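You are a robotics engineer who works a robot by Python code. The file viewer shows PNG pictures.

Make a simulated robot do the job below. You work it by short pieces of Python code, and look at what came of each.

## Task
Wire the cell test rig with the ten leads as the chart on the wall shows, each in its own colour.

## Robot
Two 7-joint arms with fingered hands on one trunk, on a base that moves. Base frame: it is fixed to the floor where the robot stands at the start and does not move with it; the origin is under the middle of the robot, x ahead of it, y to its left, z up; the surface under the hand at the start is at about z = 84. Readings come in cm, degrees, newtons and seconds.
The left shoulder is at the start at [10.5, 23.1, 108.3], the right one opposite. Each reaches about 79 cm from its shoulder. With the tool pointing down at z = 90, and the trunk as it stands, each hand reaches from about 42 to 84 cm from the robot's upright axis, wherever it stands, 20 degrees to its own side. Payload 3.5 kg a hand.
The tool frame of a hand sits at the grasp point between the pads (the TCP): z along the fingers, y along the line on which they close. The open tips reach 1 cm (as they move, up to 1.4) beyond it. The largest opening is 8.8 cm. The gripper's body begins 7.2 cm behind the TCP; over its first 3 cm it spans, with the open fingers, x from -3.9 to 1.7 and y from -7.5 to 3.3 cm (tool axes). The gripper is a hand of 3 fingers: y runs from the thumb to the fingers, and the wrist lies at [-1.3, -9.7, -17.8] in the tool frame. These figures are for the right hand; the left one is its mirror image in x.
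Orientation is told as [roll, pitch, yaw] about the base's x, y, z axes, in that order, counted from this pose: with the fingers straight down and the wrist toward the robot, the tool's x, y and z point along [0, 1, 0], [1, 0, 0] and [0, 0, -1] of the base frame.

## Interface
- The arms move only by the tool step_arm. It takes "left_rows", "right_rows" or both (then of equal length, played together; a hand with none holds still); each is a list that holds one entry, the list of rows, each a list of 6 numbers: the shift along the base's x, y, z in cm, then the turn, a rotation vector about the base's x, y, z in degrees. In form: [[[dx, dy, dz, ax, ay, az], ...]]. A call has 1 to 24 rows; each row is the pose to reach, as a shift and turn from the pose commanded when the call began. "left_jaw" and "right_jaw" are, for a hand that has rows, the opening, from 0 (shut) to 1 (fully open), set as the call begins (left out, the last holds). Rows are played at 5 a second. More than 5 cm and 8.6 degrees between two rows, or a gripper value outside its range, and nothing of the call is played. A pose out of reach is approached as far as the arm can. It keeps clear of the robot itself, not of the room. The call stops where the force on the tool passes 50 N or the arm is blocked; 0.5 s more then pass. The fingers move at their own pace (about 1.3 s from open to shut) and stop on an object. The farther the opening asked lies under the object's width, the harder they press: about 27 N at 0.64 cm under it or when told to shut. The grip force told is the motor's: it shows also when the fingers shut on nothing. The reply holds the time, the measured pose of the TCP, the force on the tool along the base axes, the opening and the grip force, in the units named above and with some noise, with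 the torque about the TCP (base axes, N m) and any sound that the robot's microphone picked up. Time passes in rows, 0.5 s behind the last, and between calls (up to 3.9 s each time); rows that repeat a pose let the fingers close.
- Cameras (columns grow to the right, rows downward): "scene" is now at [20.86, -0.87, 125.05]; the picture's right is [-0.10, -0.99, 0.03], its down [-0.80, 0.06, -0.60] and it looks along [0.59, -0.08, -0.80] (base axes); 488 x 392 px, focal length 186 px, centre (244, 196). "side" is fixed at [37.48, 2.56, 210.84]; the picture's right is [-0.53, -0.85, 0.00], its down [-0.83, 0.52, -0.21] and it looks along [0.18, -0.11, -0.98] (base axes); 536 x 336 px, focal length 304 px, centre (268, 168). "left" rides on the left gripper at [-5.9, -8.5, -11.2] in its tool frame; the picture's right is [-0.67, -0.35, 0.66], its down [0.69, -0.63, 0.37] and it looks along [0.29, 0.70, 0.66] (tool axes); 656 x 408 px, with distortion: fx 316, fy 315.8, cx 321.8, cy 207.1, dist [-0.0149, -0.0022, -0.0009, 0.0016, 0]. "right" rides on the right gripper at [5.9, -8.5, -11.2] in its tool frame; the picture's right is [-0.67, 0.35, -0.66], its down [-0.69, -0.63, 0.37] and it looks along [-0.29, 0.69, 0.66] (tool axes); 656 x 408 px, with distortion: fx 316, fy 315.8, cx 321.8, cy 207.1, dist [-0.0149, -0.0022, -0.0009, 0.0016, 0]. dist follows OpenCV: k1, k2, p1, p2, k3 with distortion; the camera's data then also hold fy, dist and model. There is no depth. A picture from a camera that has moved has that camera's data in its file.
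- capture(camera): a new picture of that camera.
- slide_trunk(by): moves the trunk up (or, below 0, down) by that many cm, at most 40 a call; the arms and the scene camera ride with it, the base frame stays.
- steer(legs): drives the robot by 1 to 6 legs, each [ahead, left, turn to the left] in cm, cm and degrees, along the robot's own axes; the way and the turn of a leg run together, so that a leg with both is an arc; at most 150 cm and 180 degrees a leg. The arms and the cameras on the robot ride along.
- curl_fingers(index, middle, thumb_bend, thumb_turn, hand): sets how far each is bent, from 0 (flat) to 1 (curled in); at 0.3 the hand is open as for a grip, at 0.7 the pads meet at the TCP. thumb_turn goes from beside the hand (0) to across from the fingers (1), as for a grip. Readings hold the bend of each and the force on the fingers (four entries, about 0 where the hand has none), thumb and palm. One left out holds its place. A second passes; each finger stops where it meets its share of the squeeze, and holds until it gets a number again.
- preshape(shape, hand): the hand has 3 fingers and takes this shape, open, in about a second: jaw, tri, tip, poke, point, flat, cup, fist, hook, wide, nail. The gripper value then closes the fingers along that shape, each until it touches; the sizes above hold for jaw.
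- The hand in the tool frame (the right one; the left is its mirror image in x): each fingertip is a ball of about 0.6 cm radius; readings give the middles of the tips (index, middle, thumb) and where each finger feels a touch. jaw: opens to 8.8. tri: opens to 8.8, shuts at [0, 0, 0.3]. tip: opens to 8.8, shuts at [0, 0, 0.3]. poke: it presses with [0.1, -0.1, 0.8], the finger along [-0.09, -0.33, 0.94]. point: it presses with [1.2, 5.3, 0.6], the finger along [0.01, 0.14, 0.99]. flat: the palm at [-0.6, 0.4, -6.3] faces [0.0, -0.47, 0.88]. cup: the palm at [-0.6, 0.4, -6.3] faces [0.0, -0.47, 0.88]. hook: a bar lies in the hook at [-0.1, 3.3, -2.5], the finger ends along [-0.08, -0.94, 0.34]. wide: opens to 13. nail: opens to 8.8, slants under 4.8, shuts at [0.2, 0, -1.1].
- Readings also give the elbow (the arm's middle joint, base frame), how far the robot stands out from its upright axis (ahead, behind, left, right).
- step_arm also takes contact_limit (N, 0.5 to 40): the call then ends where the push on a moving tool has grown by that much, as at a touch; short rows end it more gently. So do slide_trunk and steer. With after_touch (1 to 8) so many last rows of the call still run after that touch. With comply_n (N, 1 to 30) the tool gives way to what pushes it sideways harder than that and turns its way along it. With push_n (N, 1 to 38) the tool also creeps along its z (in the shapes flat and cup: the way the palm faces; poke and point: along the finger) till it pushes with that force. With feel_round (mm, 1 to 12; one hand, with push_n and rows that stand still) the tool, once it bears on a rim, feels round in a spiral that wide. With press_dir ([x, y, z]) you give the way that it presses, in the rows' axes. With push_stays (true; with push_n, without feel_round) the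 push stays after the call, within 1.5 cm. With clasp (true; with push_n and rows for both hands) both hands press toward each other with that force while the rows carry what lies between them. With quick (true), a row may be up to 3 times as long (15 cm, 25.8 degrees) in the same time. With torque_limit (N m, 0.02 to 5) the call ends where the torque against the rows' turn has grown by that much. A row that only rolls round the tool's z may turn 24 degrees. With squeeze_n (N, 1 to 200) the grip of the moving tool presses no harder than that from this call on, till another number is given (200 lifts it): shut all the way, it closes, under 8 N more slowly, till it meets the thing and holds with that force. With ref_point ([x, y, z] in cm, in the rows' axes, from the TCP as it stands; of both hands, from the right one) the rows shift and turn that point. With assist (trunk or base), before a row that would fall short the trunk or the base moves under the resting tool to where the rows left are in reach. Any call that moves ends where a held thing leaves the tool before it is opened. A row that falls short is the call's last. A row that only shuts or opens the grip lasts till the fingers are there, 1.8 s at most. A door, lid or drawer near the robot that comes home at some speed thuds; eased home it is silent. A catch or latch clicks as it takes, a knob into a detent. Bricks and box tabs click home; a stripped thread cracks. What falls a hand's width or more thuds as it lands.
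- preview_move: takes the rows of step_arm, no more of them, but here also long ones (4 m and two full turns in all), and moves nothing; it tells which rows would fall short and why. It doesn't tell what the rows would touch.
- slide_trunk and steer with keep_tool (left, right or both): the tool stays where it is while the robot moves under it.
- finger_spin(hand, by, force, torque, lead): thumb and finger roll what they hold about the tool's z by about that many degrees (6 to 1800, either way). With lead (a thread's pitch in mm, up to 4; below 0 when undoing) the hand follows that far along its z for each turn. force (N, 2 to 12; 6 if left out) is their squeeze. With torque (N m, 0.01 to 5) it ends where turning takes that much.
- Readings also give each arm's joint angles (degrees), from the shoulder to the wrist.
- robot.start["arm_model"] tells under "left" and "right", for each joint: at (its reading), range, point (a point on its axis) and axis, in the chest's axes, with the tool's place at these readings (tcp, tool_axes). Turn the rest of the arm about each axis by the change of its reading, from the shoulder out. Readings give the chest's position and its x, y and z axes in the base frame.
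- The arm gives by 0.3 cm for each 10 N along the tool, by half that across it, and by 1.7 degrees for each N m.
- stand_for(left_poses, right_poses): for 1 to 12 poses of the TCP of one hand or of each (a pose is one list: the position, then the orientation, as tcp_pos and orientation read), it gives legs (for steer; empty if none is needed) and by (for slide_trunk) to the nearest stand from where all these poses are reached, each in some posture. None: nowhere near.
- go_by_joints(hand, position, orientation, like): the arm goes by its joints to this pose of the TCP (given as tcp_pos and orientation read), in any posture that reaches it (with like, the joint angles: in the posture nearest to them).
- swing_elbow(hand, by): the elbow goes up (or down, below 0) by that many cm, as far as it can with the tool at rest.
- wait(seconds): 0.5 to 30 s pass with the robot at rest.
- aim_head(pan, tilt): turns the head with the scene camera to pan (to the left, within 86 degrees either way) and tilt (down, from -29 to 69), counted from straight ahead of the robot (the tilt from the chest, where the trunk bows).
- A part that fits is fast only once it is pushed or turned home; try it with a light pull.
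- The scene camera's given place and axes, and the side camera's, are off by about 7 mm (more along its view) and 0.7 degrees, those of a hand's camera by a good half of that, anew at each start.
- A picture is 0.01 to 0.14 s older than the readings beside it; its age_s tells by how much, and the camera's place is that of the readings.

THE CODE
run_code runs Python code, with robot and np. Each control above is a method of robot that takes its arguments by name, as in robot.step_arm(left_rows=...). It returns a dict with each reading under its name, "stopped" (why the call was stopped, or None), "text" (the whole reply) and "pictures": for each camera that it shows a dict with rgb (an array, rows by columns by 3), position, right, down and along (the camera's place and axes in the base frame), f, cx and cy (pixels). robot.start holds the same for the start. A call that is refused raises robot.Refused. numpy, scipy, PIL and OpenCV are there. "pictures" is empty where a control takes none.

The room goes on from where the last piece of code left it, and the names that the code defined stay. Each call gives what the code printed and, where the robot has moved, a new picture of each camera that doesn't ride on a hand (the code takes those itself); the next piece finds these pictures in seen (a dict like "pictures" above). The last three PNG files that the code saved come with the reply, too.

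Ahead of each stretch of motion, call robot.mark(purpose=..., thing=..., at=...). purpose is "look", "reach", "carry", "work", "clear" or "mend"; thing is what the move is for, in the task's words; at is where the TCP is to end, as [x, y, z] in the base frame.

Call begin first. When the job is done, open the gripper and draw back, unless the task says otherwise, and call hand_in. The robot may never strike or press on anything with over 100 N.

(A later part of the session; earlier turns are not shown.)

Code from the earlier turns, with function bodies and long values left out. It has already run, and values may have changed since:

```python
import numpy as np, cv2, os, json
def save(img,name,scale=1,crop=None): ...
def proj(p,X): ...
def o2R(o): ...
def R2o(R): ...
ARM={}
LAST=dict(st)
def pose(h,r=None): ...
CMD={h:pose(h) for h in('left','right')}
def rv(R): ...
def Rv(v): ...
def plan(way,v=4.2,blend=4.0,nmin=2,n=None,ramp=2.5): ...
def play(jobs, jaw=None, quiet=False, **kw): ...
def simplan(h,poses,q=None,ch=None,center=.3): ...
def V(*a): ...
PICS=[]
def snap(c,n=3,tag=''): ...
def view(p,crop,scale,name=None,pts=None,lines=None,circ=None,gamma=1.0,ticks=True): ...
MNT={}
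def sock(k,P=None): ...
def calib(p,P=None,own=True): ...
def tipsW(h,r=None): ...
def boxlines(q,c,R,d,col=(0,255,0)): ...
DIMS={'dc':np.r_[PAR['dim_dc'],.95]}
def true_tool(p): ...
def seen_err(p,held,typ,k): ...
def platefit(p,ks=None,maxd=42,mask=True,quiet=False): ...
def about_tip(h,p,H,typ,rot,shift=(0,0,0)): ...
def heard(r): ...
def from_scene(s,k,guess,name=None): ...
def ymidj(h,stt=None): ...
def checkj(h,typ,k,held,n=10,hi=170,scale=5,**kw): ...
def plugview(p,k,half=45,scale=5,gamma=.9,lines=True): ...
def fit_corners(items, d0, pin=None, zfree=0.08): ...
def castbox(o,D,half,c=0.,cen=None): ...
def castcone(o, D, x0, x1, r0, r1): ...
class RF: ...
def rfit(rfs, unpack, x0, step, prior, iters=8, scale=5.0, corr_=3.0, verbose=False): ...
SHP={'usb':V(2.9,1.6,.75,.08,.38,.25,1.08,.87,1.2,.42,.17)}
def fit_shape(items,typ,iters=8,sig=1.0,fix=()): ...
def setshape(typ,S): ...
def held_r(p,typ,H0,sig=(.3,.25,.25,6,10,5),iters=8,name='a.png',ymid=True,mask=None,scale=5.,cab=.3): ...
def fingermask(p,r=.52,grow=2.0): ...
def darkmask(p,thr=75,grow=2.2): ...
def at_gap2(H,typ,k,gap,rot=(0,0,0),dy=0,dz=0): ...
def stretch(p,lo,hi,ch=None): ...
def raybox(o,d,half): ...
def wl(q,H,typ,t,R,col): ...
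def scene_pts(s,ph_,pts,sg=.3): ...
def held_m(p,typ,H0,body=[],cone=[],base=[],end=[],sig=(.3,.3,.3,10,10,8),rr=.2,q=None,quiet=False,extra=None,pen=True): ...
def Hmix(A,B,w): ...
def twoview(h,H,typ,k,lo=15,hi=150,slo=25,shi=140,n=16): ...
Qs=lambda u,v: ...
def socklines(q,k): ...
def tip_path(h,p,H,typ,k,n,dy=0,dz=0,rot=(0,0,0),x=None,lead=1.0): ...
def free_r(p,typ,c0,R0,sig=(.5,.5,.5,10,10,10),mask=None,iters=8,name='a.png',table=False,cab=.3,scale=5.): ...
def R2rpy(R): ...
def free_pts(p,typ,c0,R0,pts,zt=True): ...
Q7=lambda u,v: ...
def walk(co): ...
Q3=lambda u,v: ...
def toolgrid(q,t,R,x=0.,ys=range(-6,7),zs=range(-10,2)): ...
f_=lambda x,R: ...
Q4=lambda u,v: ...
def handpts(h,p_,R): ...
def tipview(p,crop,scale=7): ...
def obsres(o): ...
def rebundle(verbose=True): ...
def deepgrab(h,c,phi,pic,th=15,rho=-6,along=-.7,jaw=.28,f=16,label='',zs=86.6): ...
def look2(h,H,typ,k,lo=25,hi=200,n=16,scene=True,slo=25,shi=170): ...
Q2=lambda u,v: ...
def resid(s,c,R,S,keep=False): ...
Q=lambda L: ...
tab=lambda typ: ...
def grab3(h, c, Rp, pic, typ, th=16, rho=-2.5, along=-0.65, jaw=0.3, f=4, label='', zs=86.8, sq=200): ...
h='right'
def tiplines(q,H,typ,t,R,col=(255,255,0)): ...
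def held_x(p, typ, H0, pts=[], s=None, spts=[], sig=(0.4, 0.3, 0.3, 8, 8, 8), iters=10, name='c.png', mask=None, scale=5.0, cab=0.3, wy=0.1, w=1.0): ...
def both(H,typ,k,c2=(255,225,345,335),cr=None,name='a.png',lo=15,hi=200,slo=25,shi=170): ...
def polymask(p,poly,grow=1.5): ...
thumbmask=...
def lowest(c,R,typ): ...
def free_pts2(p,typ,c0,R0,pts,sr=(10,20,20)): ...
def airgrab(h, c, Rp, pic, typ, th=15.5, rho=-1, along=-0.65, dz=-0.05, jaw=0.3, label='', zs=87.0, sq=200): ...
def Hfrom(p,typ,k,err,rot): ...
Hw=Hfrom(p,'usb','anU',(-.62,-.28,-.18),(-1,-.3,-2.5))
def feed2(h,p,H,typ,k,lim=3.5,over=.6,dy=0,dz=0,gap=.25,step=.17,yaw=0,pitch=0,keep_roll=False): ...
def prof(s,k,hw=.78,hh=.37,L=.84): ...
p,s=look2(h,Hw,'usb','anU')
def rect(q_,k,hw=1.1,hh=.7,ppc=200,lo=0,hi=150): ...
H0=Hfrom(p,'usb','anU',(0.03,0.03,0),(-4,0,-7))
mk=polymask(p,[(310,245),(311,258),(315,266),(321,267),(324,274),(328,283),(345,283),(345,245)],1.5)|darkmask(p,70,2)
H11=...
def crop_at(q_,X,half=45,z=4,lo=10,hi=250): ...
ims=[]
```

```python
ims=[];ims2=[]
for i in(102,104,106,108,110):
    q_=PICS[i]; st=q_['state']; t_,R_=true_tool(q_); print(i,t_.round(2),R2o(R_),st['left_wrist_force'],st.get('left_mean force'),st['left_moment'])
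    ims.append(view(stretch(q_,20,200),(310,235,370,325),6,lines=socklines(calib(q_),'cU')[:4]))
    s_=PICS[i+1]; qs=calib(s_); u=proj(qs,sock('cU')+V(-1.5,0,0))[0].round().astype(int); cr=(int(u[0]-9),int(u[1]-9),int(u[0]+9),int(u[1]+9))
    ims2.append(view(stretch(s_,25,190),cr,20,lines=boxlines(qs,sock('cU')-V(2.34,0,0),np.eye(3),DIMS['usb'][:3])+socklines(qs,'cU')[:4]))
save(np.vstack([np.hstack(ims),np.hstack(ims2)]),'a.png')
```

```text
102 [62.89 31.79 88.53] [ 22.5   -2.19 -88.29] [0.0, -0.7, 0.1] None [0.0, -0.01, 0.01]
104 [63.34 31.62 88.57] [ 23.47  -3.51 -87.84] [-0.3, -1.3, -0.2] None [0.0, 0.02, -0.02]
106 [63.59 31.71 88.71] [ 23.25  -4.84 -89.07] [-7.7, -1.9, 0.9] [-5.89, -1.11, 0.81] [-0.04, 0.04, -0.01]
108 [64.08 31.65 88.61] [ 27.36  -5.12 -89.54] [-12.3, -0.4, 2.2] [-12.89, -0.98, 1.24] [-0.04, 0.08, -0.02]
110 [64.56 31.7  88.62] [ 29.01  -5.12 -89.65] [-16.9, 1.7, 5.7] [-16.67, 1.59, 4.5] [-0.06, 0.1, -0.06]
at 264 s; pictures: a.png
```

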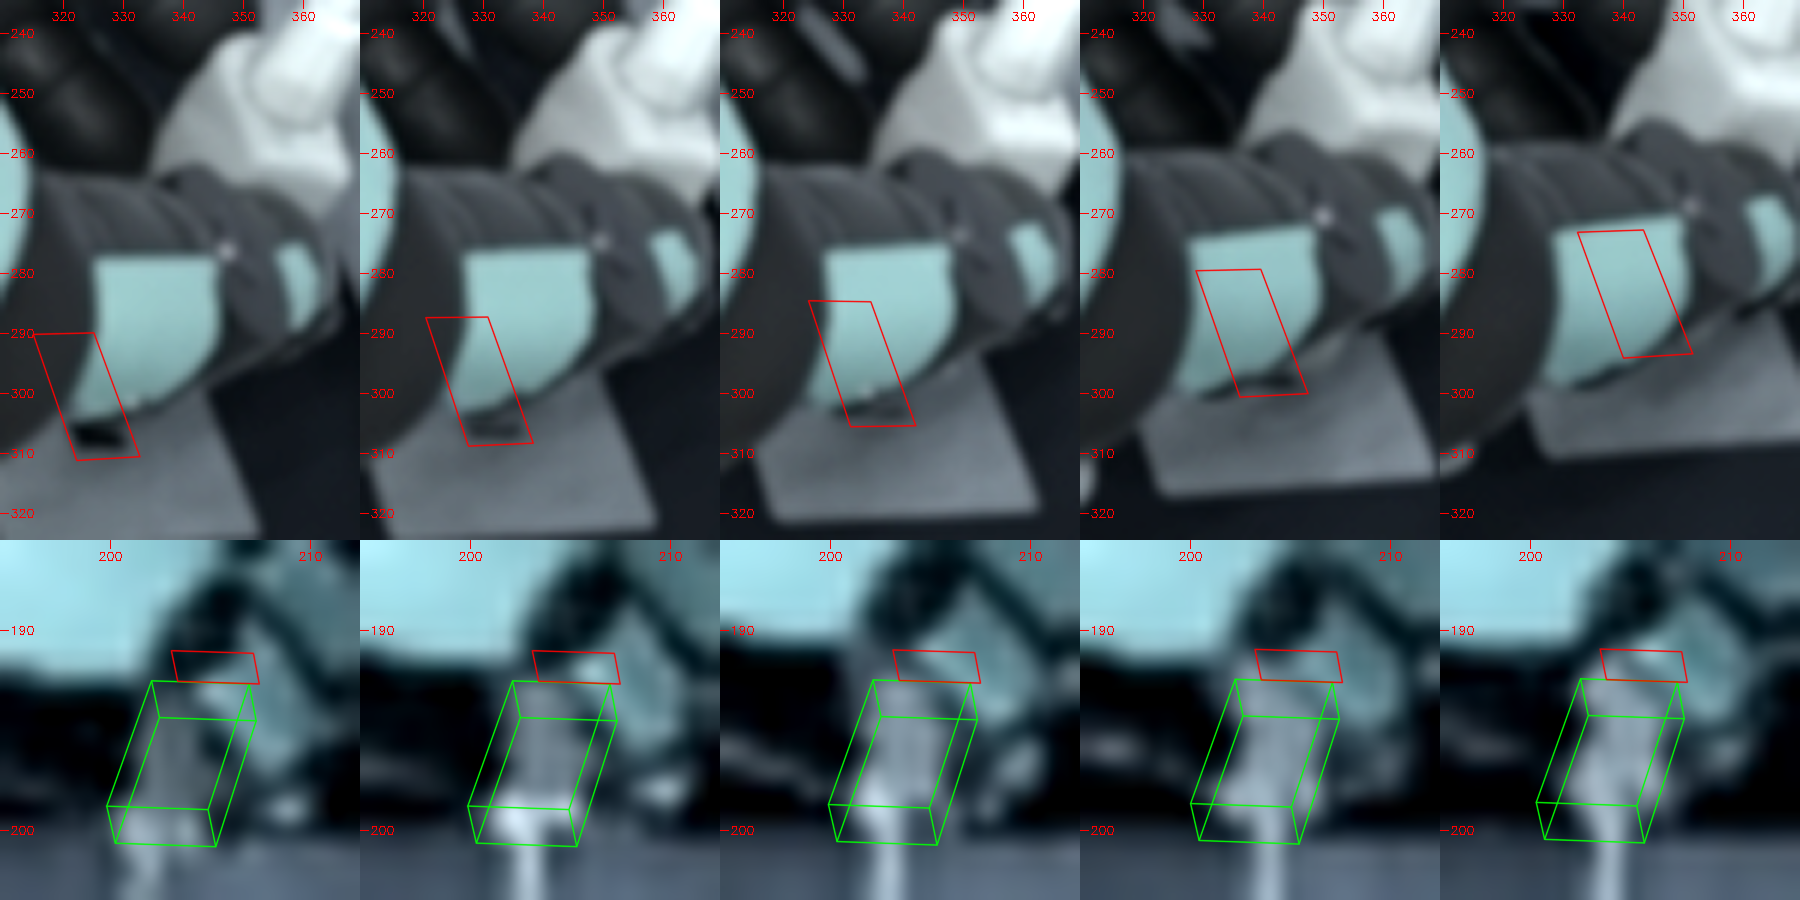

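```python
print(MNT['left'][0], pose('left')[0], R2o(pose('left')[1]), LAST['left_joint angles'])
pl=snap('left',4); save(pl['rgb'],'a.png'); print(pl['position'],pl['along'],pl['right'],pl['down'])
```

```text
[ -5.9  -8.5 -11.2] [ 52.94  38.13 100.73] [ 21.8  -3.1 -90. ] [69.2, 81.8, -31.5, 106.9, 136.3, -78.8, -32.5]
[ 43.38  46.99 108.69] [ 0.51 -0.72 -0.47] [-0.38  0.3  -0.87] [ 0.77  0.62 -0.12]
at 264 s; pictures: a.png
```

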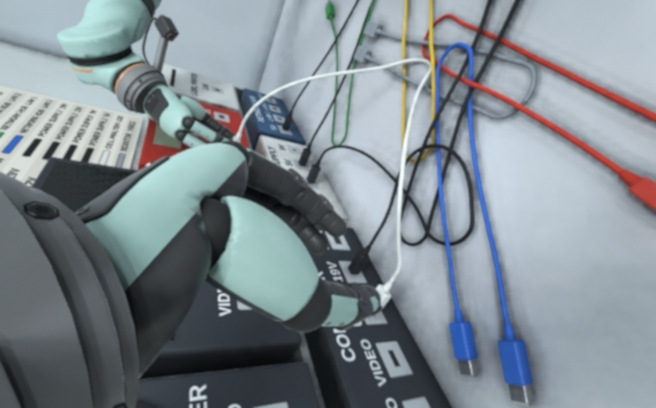

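```python
from scipy.spatial.transform import Rotation as Ro
hl='left'; tl0,Rl0=pose(hl); Mc=np.array([Rl0.T@pl[k] for k in('right','down','along')]).T  # camera axes in the tool
T=sock('anU')+V(-.5,0,0); rng=np.random.default_rng(0); cands=[]
body=np.array([[0,0,.8],[0,2.5,-1],[0,-2.5,-1],[0,3.5,-5],[0,-4.5,-5],[1,-3,-10],[1.3,-9.7,-17.8],[-5.9,-8.5,-11.2],[2.4,2,-7],[3.9,0,-9]]); rad=np.array([.6,.8,.8,1.2,1.5,4,5,2.5,1,1])
rt,Rr=pose('right'); rb=rt+(body*[-1,1,1])@Rr.T
wc=np.array([[62,6,100],[59,6.5,98.5],[55,8,94],[50,11,88.5],[45,14,85.3]])
for i in range(120000):
    az=rng.uniform(-72,-52); el=rng.uniform(-18,18); d=rng.uniform(17,24); dirv=V(np.cos(np.radians(el))*np.cos(np.radians(az)),np.cos(np.radians(el))*np.sin(np.radians(az)),np.sin(np.radians(el)))
    C=T-d*dirv; R_=Rv(rng.normal(size=3)*45)@Rl0; x=(R_@Mc).T@dirv
    if x[2]<.3: continue
    u,v=322+316*x[0]/x[2],207+316*x[1]/x[2]
    if not(40<u<610 and 35<v<375) or (u<420 and v>120) : continue
    t_=C-R_@MNT[hl][0]; P=t_+body@R_.T
    if (P[:,0]+rad).max()>64 or (P[:,2]-rad).min()<90: continue
    if (np.linalg.norm(P[:,None]-rb[None],axis=2)-rad[:,None]-rad[None]).min()<2.5: continue
    if (np.linalg.norm(P[:,None]-wc[None],axis=2)-rad[:,None]).min()<2: continue
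    cands.append((np.linalg.norm(rv(R_@Rl0.T))+4*d*x[2]-.5*el+.8*(az+72),t_,R_,az,el,d,u,v))
cands.sort(key=lambda c:c[0]); print(len(cands)); good=[]
for c_ in cands[:60]:
    ps=plan([CMD[hl],(c_[1],c_[2])]); sm=simplan(hl,ps)
    if max(x[1] for x in sm)<.1:
        q=sm[-1][0]; rg=ARM[hl]['rng']; m=min((q-rg[:,0]).min(),(rg[:,1]-q).min())
        good.append(c_); print(len(good)-1,round(c_[0]),c_[1].round(1),R2o(c_[2]).round(),'az el d',np.round(c_[3:6]),'uv',np.round(c_[6:]),'rot',round(np.linalg.norm(rv(c_[2]@Rl0.T))),'q',q.round(),'m',round(m),'el',sm[-1][2].round())
    if len(good)>11: break
```

```text
831
0 138 [ 62.   13.5 108.9] [ 106.  -31. -148.] az el d [-69.  12.  18.] uv [598. 223.] rot 87 q [  63.   -3.   17.   79.  126.  -83. -111.] m 20 el [33. 33. 87.]
1 139 [ 61.6  12.  110. ] [  85.  -23. -141.] az el d [-69.  -5.  20.] uv [572. 250.] rot 72 q [ 69.   8.   7.  81. 118. -85. -91.] m 31 el [36. 37. 91.]
2 139 [ 60.7  12.4 109. ] [  98.  -27. -147.] az el d [-68.   6.  19.] uv [594. 263.] rot 83 q [  64.    1.   12.   81.  124.  -84. -103.] m 24 el [34. 34. 88.]
3 139 [ 58.   10.1 109. ] [  88.  -24. -147.] az el d [-60.   0.  19.] uv [605. 359.] rot 76 q [ 65.   6.   4.  86. 122. -83. -92.] m 29 el [35. 36. 89.]
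4 140 [ 58.2  10.5 108.8] [  84.  -28. -145.] az el d [-60.  -1.  20.] uv [578. 368.] rot 73 q [ 65.   7.   4.  86. 122. -84. -86.] m 30 el [35. 37. 89.]
5 140 [ 60.9  12.6 110.8] [  81.  -49. -140.] az el d [-58.  -3.  20.] uv [608. 363.] rot 71 q [ 65.   5.   8.  85. 118. -72. -76.] m 28 el [34. 36. 89.]
6 140 [ 62.8  12.9 109.4] [  57.  -41. -116.] az el d [-59. -11.  22.] uv [513. 281.] rot 50 q [ 70.  16.  -2.  86. 105. -70. -56.] m 39 el [37. 41. 92.]
7 140 [ 57.9   9.2 103.1] [  72.  -23. -136.] az el d [-56.   8.  21.] uv [428. 375.] rot 62 q [ 62.  13.  -7.  89. 114. -78. -82.] m 36 el [34. 39. 88.]
8 141 [ 61.8  13.7 110.8] [  77.  -42. -132.] az el d [-61.  -6.  22.] uv [587. 288.] rot 65 q [ 65.  10.   5.  87. 112. -70. -74.] m 33 el [35. 38. 89.]
9 141 [ 59.4  12.3 111.5] [  74.  -37. -138.] az el d [-60. -10.  22.] uv [600. 355.] rot 64 q [ 69.  10.   5.  85. 118. -82. -70.] m 33 el [36. 38. 91.]
10 141 [ 62.1  14.2 110.2] [  88.  -42. -135.] az el d [-61.   0.  21.] uv [599. 256.] rot 71 q [ 61.   7.   6.  89. 113. -65. -87.] m 30 el [34. 37. 87.]
11 141 [ 59.2  13.  108.4] [  97.  -33. -153.] az el d [-65.   8.  20.] uv [598. 336.] rot 83 q [ 63.   0.  14.  81. 130. -90. -96.] m 23 el [33. 34. 88.]
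at 264 s; pictures: none, as the robot has not moved
```

```python
cands=[]
for i in range(200000):
    az=rng.uniform(-72,-48); el=rng.uniform(-15,18); d=rng.uniform(17,28); dirv=V(np.cos(np.radians(el))*np.cos(np.radians(az)),np.cos(np.radians(el))*np.sin(np.radians(az)),np.sin(np.radians(el)))
    C=T-d*dirv; R_=Rv(rng.normal(size=3)*25)@Rl0; x=(R_@Mc).T@dirv
    if x[2]<.3: continue
    u,v=322+316*x[0]/x[2],207+316*x[1]/x[2]
    if not(40<u<610 and 35<v<375): continue
    if not(u>425 or (v<115 and u>90) or (u>300 and v<115+(u-300)*.9)): continue
    t_=C-R_@MNT[hl][0]; P=t_+body@R_.T
    if (P[:,0]+rad).max()>63.5 or (P[:,2]-rad).min()<90: continue
    if (np.linalg.norm(P[:,None]-rb[None],axis=2)-rad[:,None]-rad[None]).min()<4: continue
    if (np.linalg.norm(P[:,None]-wc[None],axis=2)-rad[:,None]).min()<2: continue
    cands.append((np.linalg.norm(rv(R_@Rl0.T))+4*d*x[2]-.4*el+.8*(az+72),t_,R_,az,el,d,u,v))
cands.sort(key=lambda c:c[0]); print(len(cands)); good=[]
for c_ in cands[:40]:
    ps=plan([CMD[hl],(c_[1],c_[2])]); sm=simplan(hl,ps)
    if max(x[1] for x in sm)<.1:
        q=sm[-1][0]; rg=ARM[hl]['rng']; m=min((q-rg[:,0]).min(),(rg[:,1]-q).min())
        good.append(c_); print(len(good)-1,round(c_[0]),c_[1].round(1),R2o(c_[2]).round(),'az el d',np.round(c_[3:6]),'uv',np.round(c_[6:]),'rot',round(np.linalg.norm(rv(c_[2]@Rl0.T))),'q',q.round(),'m',round(m),'el',sm[-1][2].round())
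    if len(good)>11: break
```

```text
1120
0 111 [61.9 20.5 91.4] [ 25.   7. -75.] az el d [-51.   1.  24.] uv [ 91. 104.] rot 18 q [ 86.  44. -54.  91.  91. -81.   2.] m 53 el [ 38.  50. 103.]
1 112 [61.9 19.6 91.7] [ 20.  -5. -78.] az el d [-54.   3.  25.] uv [155. 112.] rot 12 q [ 77.  42. -41.  90.  94. -75.  -8.] m 54 el [37. 50. 99.]
2 113 [62.4 21.9 91.7] [ 24.  -1. -78.] az el d [-56.   2.  27.] uv [142.  92.] rot 13 q [ 78.  45. -44.  92.  92. -76.  -8.] m 52 el [ 37.  52. 100.]
3 114 [61.7 21.6 91.3] [ 21.  -7. -82.] az el d [-58.   4.  28.] uv [158. 113.] rot 9 q [ 72.  43. -36.  92.  97. -76. -16.] m 52 el [36. 52. 97.]
4 115 [61.2 22.6 91.8] [ 19.   5. -75.] az el d [-54.  -2.  26.] uv [111.  78.] rot 17 q [ 84.  46. -49.  90.  99. -83.  -1.] m 54 el [ 38.  51. 103.]
5 116 [62.4 21.7 93.6] [ 25.   4. -79.] az el d [-55.  -3.  26.] uv [148. 107.] rot 13 q [ 84.  45. -48.  90.  96. -81.  -7.] m 54 el [ 38.  51. 103.]
6 116 [61.  21.1 91.4] [ 16.   0. -74.] az el d [-53.  -0.  26.] uv [129.  83.] rot 17 q [ 81.  45. -46.  91.  98. -80.   1.] m 53 el [ 37.  51. 101.]
7 118 [60.6 22.7 93.1] [ 15.   4. -82.] az el d [-57.  -5.  27.] uv [132. 111.] rot 13 q [ 83.  45. -45.  87. 108. -87.  -8.] m 56 el [ 38.  51. 103.]
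8 118 [60.5 22.  92.5] [ 14.   8. -76.] az el d [-54.  -5.  26.] uv [108.  83.] rot 20 q [ 87.  45. -51.  87. 105. -87.   2.] m 57 el [ 38.  50. 104.]
9 118 [61.2 20.2 93. ] [ 19.   4. -75.] az el d [-51.  -4.  25.] uv [138. 104.] rot 17 q [ 86.  44. -50.  90.  98. -82.   2.] m 54 el [ 38.  50. 103.]
10 119 [61.4 20.8 93. ] [ 23.   8. -75.] az el d [-50.  -4.  25.] uv [119. 106.] rot 19 q [ 89.  45. -54.  91.  95. -83.   3.] m 53 el [ 39.  50. 105.]
11 119 [62.5 22.8 92.6] [ 25.  -4. -78.] az el d [-57.   2.  28.] uv [169.  93.] rot 13 q [ 75.  47. -40.  94.  92. -74. -10.] m 50 el [36. 53. 99.]
at 264 s; pictures: none, as the robot has not moved
```

```python
tg=(V(61.4,19.8,92.2),o2R([23,3,-77])); c=CMD[hl]
ps=plan([c,(V(57,25,96),tg[1]),tg],v=3.5); robot.mark(purpose='look',thing='white plug at ANALYSER USB',at=[61.4,19.8,92.2])
r=play({hl:ps}); print(r['right_tcp_pos'],r['right_wrist_force'],r['right_fingertips'],r['right_touch'])
pl=snap('left',24,'watch anU'); platefit(pl); ql=calib(pl); u=proj(ql,sock('anU')+V(-1.5,0,0))[0].round().astype(int); print(u)
p,s=look2(h,Hw,'usb','anU'); prof(s,'anU')
cr=(int(u[0]-40),int(u[1]-45),int(u[0]+40),int(u[1]+40))
save(np.hstack([view(stretch(pl,10,200),cr,10,lines=socklines(ql,'anU')),view(stretch(pl,10,200),cr,10)]),'c.png')
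```

```text
left tcp [61.23, 19.7, 92.06] [22.8, 3.2, -77.1] F [0.6, -0.7, 0.2] M [0.04, 0.02, 0.01] w 3.01 g 0.1 ff [0.0, 0.0, 0.0, 0.0, 0.0, 0.0]
   q [86.2, 46.5, -54.3, 94.0, 93.8, -75.4, 0.3] elbow [37.91, 50.48, 104.13] tips [[-0.51, 2.26, 0.41], [0.93, 2.2, 0.32], [-0.12, -2.34, 0.29]]
   stopped: None | clock: 266.5 | left joints allow a turn about the tool's z of: [110.0, -150.0]
[63.58, 6.12, 100.5] [-4.7, 1.5, -0.1] [[0.45, 0.89, 0.32], [-0.9, 1.04, 0.31], [0.12, -0.96, 0.2]] [[0.38, 0.96, 0.31], [-0.83, 0.79, 0.49], [0.06, -0.66, 0.16]]
true-reading [-0.11 -0.06  0.02] rot [ 0.07  0.15 -0.08] {'anU': (17, 0.24), 'an9': (14, 0.45), 'anL': (19, 0.27), 'c19': (8, 0.29), 'cL': (12, 0.66), 'p12': (3, 1.11), 'p19': (16, 0.13), 'p5': (17, 0.16), 'p9': (20, 0.11), 'h5': (18, 0.48)}
[141 114]
true-reading [-0.01  0.02  0.14] rot [-0.12 -0.03  0.02] {'monV': (20, 0.28), 'mon12': (7, 0.32), 'anU': (5, 0.26), 'cU': (11, 0.94), 'c19': (15, 0.64), 'cL': (19, 0.4), 'p12': (17, 0.11), 'p19': (17, 0.15), 'p5': (18, 0.17), 'p9': (2, 0.05), 'h1': (1, 0.48)}
scene crop (278, 150, 304, 176)
crop (265, 230, 340, 335) err (array([ 0.38, -0.01, -0.2 ]), array([-0.21, -0.04,  1.59]))
right edge [293.99 160.44] u from 290 [[96, 93, 94, 95, 82, 79, 68, 50], [103, 103, 106, 107, 88, 73, 58, 45]]
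front edge [291.25 159.77] v from 156 [ 84  83  66  51  94 105 110 110]
at 267 s; pictures: scene, side, b.png, a.png, c.png
```

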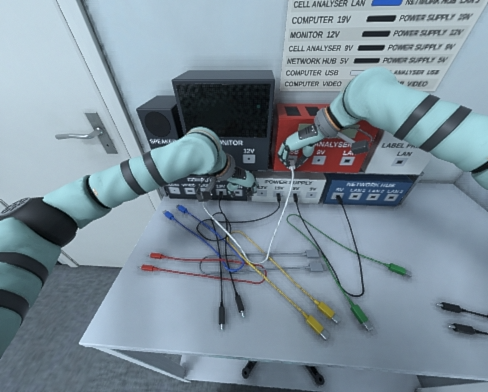

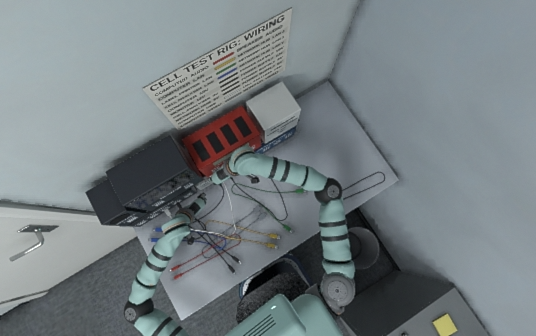

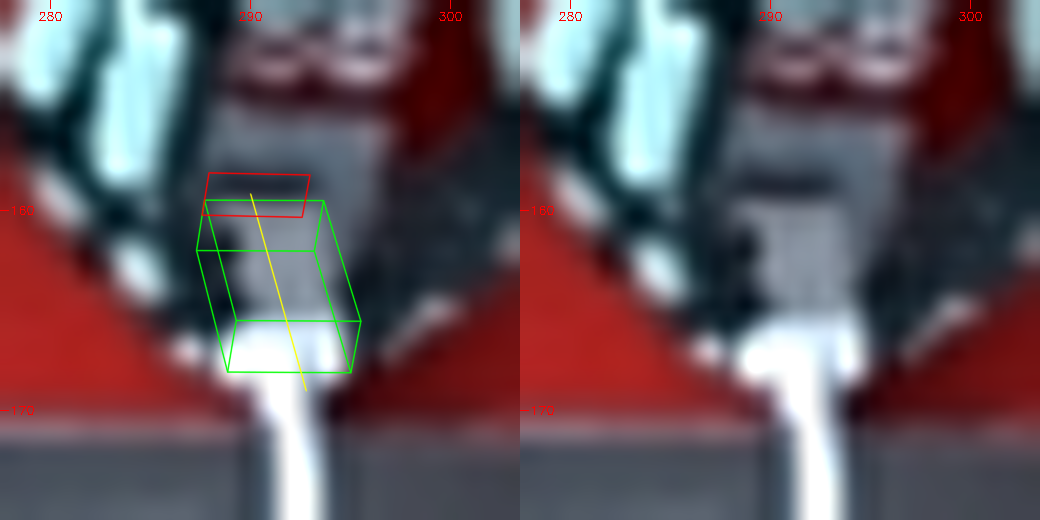

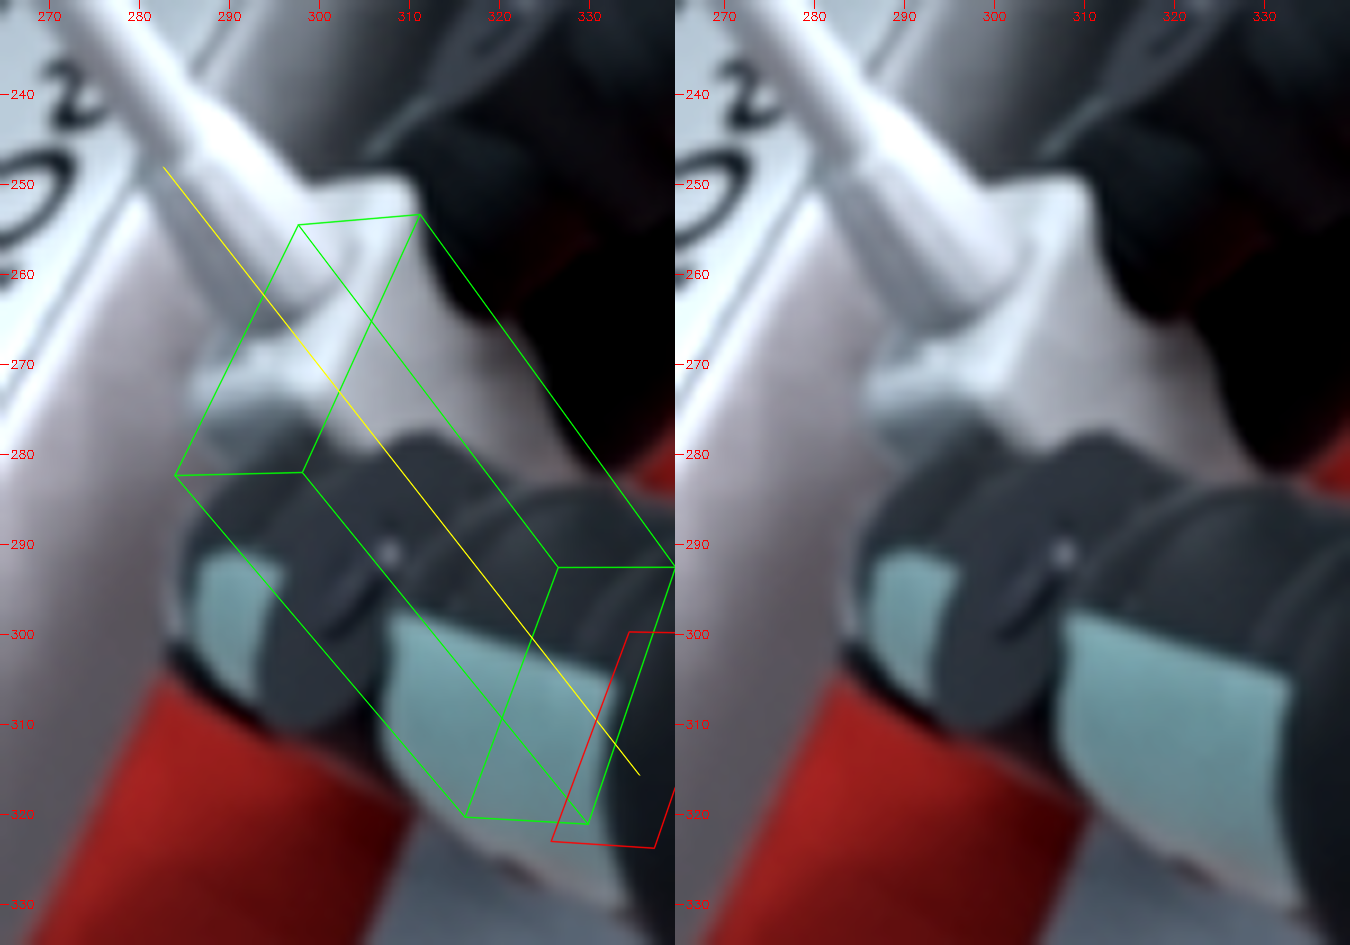

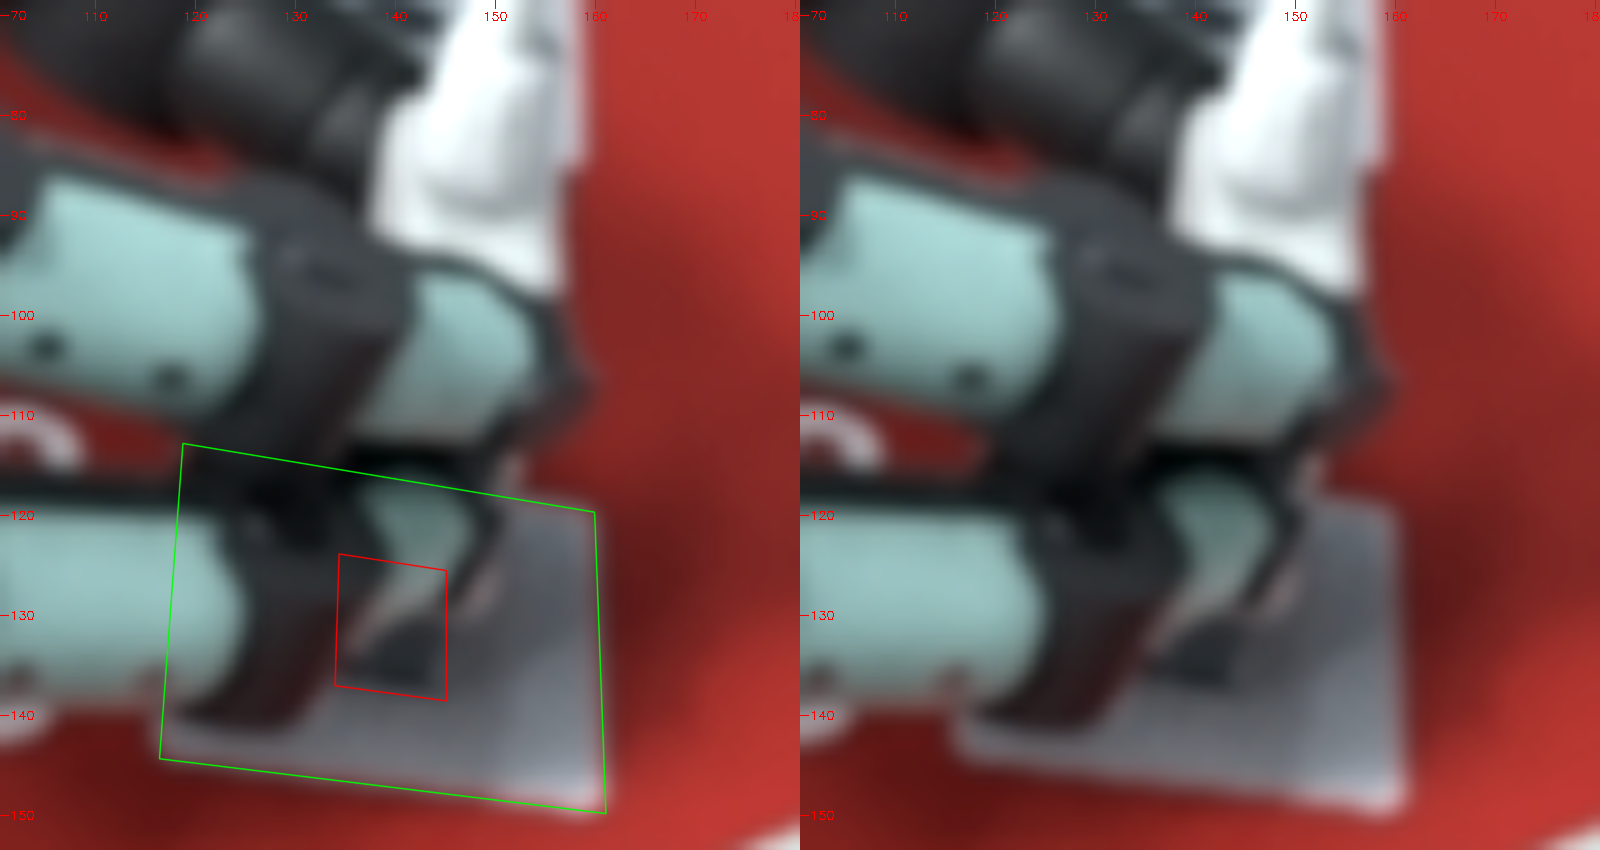

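```python
def wlines(q,c,R,typ,col=(0,255,0)):
    return boxlines(q,c,R,DIMS[typ][:3]-.07,col)+tiplines(q,(c,R),typ,np.zeros(3),np.eye(3))
def Wfrom(typ,k,err,rot):
    Rp=Rv(rot); d=DIMS[typ]; return sock(k)+V(*err)-Rp[:,0]*(d[0]/2+d[3]),Rp
cr=(125,68,165,142); ims=[]
for roll in(-6,0,6):
    W=Wfrom('usb','anU',(0,0,0),(roll,0,-4)); ims.append(view(stretch(pl,20,230),cr,11,lines=wlines(ql,*W,'usb')))
ims.append(view(stretch(pl,30,110),cr,11))
save(np.hstack(ims),'a.png'); print(ql['position'])
```

```text
[ 49.79  25.55 101.36]
at 267 s; pictures: a.png
```

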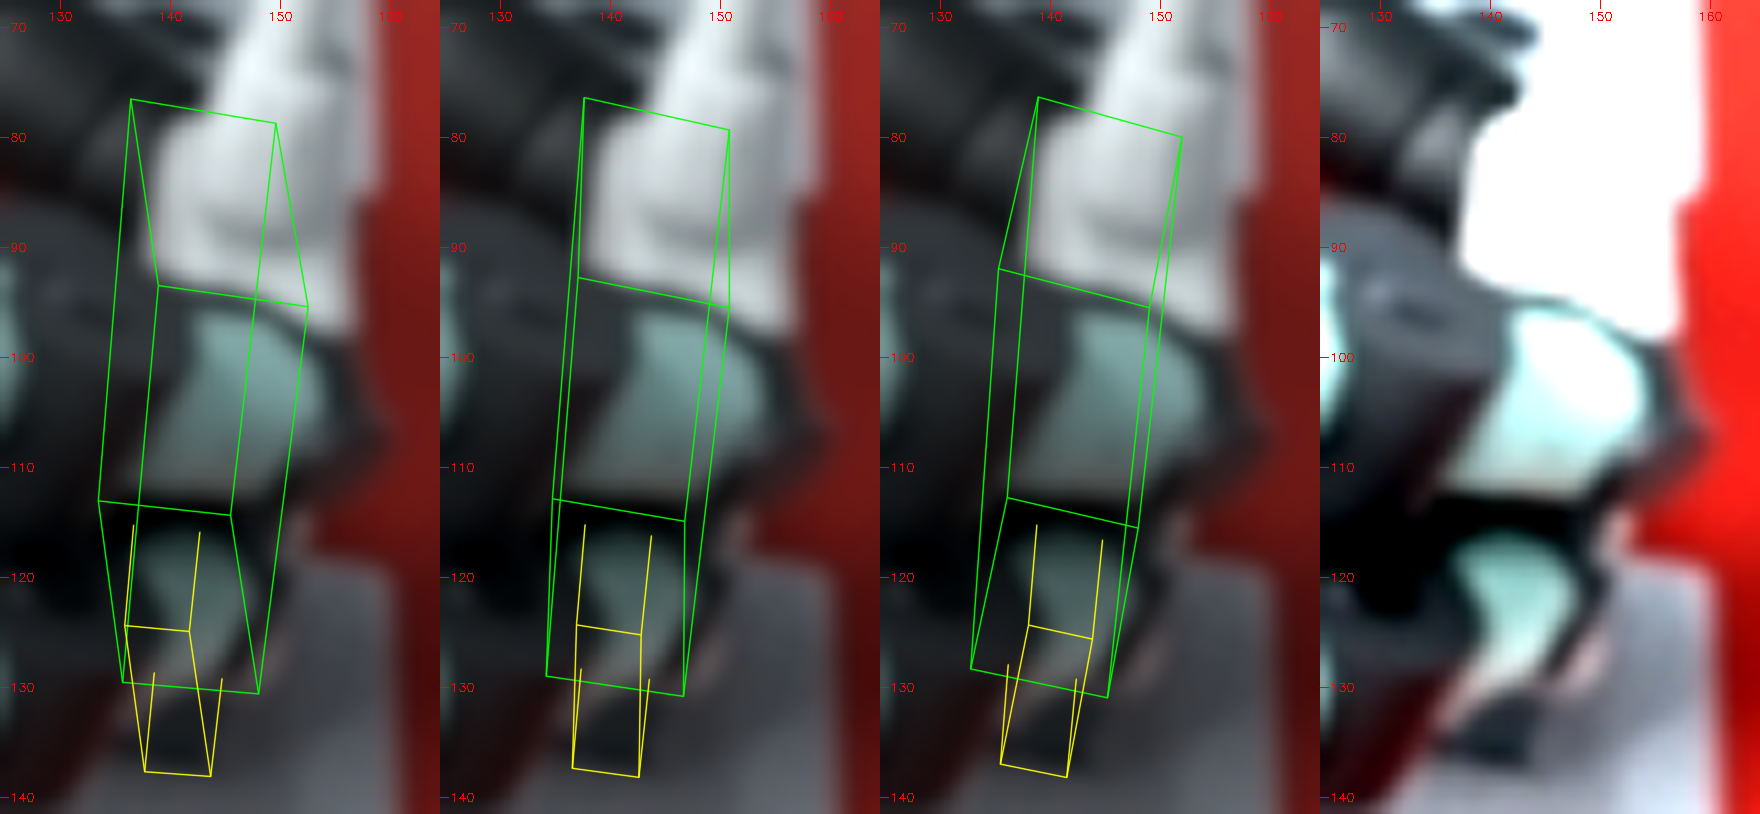

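```python
def joint(items,typ,W0,pts=[],sig=(.3,.3,.3,10,8,8),iters=12,name='c.png',z=6):
    # items: [(picture, mask)]; pts: [(camera, plug point, (u,v), sd)]
    S=SHP[typ]; un1=lambda x:(W0[0]+W0[1]@x[:3],W0[1]@Rv(x[3:]),S); un=lambda x:[un1(x)]*len(items)
    rfs=[RF(p_,calib(p_),*un1(np.zeros(6)),mask=m,pad=12,cab=.3) for p_,m in items]
    def obs(x):
        c,R,_=un1(x); r=[]
        for cam,X,uv,sd in pts:
            u=proj(cam,c+R@V(*X))[0]; r+=[(u[i]-uv[i])/sd for i in(0,1) if uv[i] is not None]
        return np.array(r)
    x,C=rfit(rfs,un,np.zeros(6),[.02,.02,.02,1.2,.8,.8],lambda x:np.r_[x/np.array(sig),obs(x)],iters); c,R,_=un1(x)
    print('change',x,'+-',np.sqrt(np.diag(C)),'rms',[round(float(np.sqrt((rf.r**2).mean())),1) for rf in rfs],'obs',obs(x).round(1))
    ims=[rf.pic(z) for rf in rfs]; w=max(i.shape[1] for i in ims); save(np.vstack([np.pad(i,((0,4),(0,w-i.shape[1]),(0,0))) for i in ims]),name); return c,R
def Werr(W,typ,k): d=DIMS[typ]; return W[0]+W[1][:,0]*(d[0]/2+d[3])-sock(k),rv(W[1])
ml=polymask(pl,[(120,88),(137,92),(141,94),(148,95),(156,100),(161,107),(152,114),(149,124),(145,131),(135,136),(120,140)],1.2)
mr=polymask(p,[(310,245),(311,258),(315,266),(321,266),(324,274),(328,283),(345,283),(345,245)],1.5)|darkmask(p,70,2)|thumbmask(p)
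qs=calib(s)
W=joint([(pl,ml),(p,mr)],'usb',Wfrom('usb','anU',(0,0,0),(-6,-3,-4)),pts=[(qs,(1.15,-.78,.37),(293.95,None),.25),(ql,(2.32,.6,-.21),(143.4,137.4),.4)])
print(Werr(W,'usb','anU')); print('tips',((tipsW(h)-W[0])@W[1]).round(2))
save(np.hstack([view(stretch(pl,20,230),(125,68,165,142),11,lines=wlines(ql,*W,'usb')),view(stretch(p,25,200),(270,236,344,310),11,lines=wlines(calib(p),*W,'usb'))]),'a.png')
```

```text
change [ 0.08 -0.12 -0.02 -1.33 -0.77  1.63] +- [0.01 0.01 0.01 0.37 0.17 0.24] rms [10.7, 11.4] obs [-0.4  1.6  1. ]
(array([ 0.08, -0.06,  0.02]), array([-7.4 , -3.63, -2.37]))
tips [[-0.81  0.79 -0.17]
 [ 0.5   0.92  0.17]
 [-0.48 -1.06 -0.23]]
at 267 s; pictures: c.png, a.png
```

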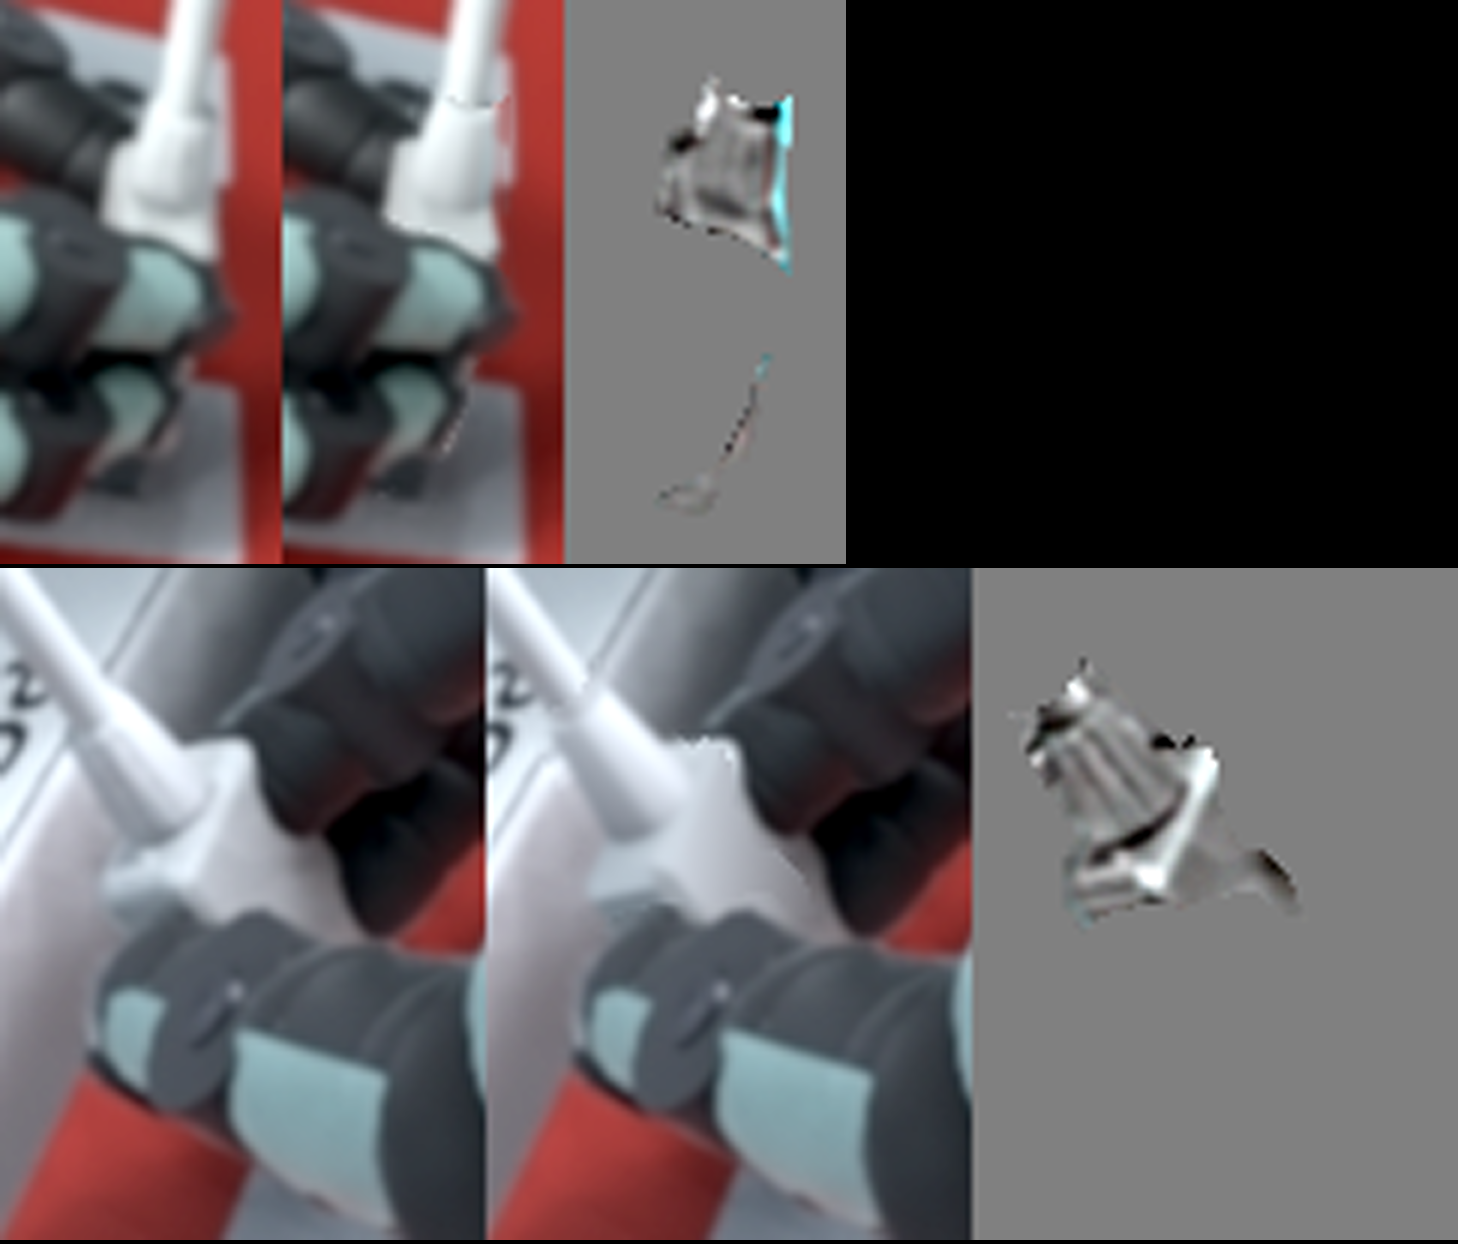

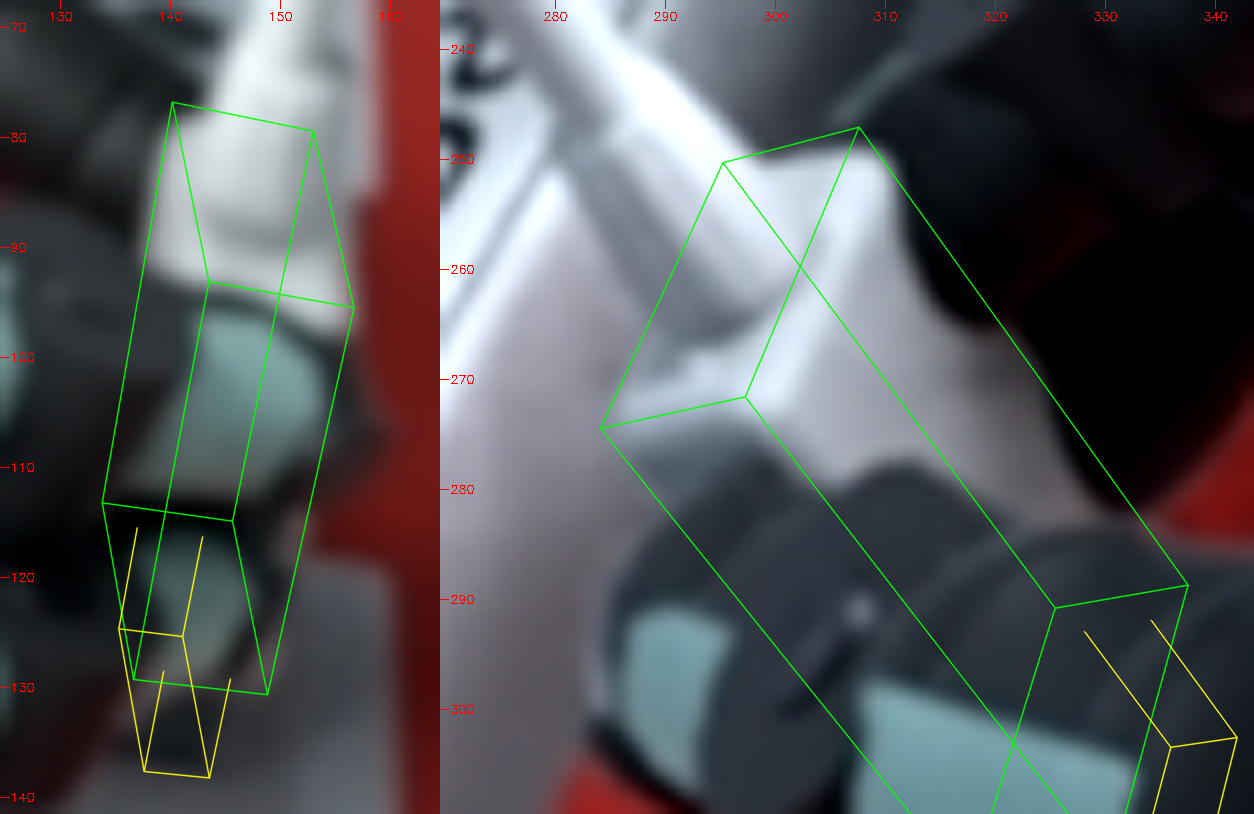

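```python
t,R=true_tool(p); Hw=(R.T@(W[0]-t),R.T@W[1])
robot.mark(purpose='work',thing='white lead: level the plug and press it into ANALYSER USB',at=[64.2,6.2,100.6])
c=CMD[h]; tg=about_tip(h,p,Hw,'usb',[6.5,.7,2.5],(0,.03,.08))
r=play({h:plan([c,tg],n=4,ramp=1)+[tg]*2},push_n=7,press_dir=[1,0,0]); print(r.get('right_mean force'),r['right_touch'])
def three(k,typ='usb',W=None,crl=(120,68,170,148)):
    global p,s,pl,ql,qs
    pl=snap('left',16,'watch '+k); platefit(pl,quiet=True); ql=calib(pl)
    p=snap('right',12,'near '+k); platefit(p,quiet=True); s=snap('scene',20,'near '+k); platefit(s,maxd=80,mask=False,quiet=True); qs=calib(s); prof(s,k)
    if W is None: t,R=true_tool(p); W=(t+R@Hw[0],R@Hw[1])
    print('rigid',Werr(W,typ,k)); u=proj(qs,W[0])[0].round().astype(int); cr=(int(u[0]-9),int(u[1]-10),int(u[0]+9),int(u[1]+10))
    a=np.hstack([view(stretch(pl,20,230),crl,10,lines=wlines(ql,*W,typ)+socklines(ql,k)[:4]),view(stretch(pl,20,150),crl,10),view(stretch(p,25,200),(275,236,335,316),10,lines=wlines(calib(p),*W,typ))])
    b=np.vstack([view(stretch(s,25,170),cr,20,lines=wlines(qs,*W,typ)+socklines(qs,k)[:4]),view(stretch(s,25,170),cr,20)]); save(np.hstack([a,b]),'a.png')
three('anU')
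```

```text
right tcp [63.71, 6.0, 100.65] [-16.4, -6.8, 91.4] F [-3.8, -0.6, -2.2] M [-0.02, 0.04, -0.01] w 0.78 g 27.1 ff [13.1, 10.4, 0.1, 0.0, 23.4, 0.1]
   q [97.7, 54.5, -60.0, 75.2, 136.5, -74.6, -35.8] elbow [37.21, -22.34, 110.42] tips [[0.48, 0.69, 0.3], [-0.99, 1.07, 0.29], [-0.44, -1.05, -0.01]]
   stopped: None | clock: 268.3 | right joints allow a turn about the tool's z of: [180.0, -60.0]
[-4.57, -1.32, -0.88] [[0.42, 0.63, 0.29], [-1.12, 0.92, 0.61], [-0.31, -0.84, 0.31]]
right edge [293.9  160.46] u from 290 [[57, 103, 106, 103, 92, 83, 67, 42], [58, 103, 107, 107, 97, 73, 48, 38]]
front edge [291.17 159.8 ] v from 156 [ 72  80  72  78 104 105 106  95]
rigid (array([ 0.16, -0.13,  0.08]), array([-0.81, -2.96, -0.23]))
at 268 s; pictures: scene, side, a.png
```

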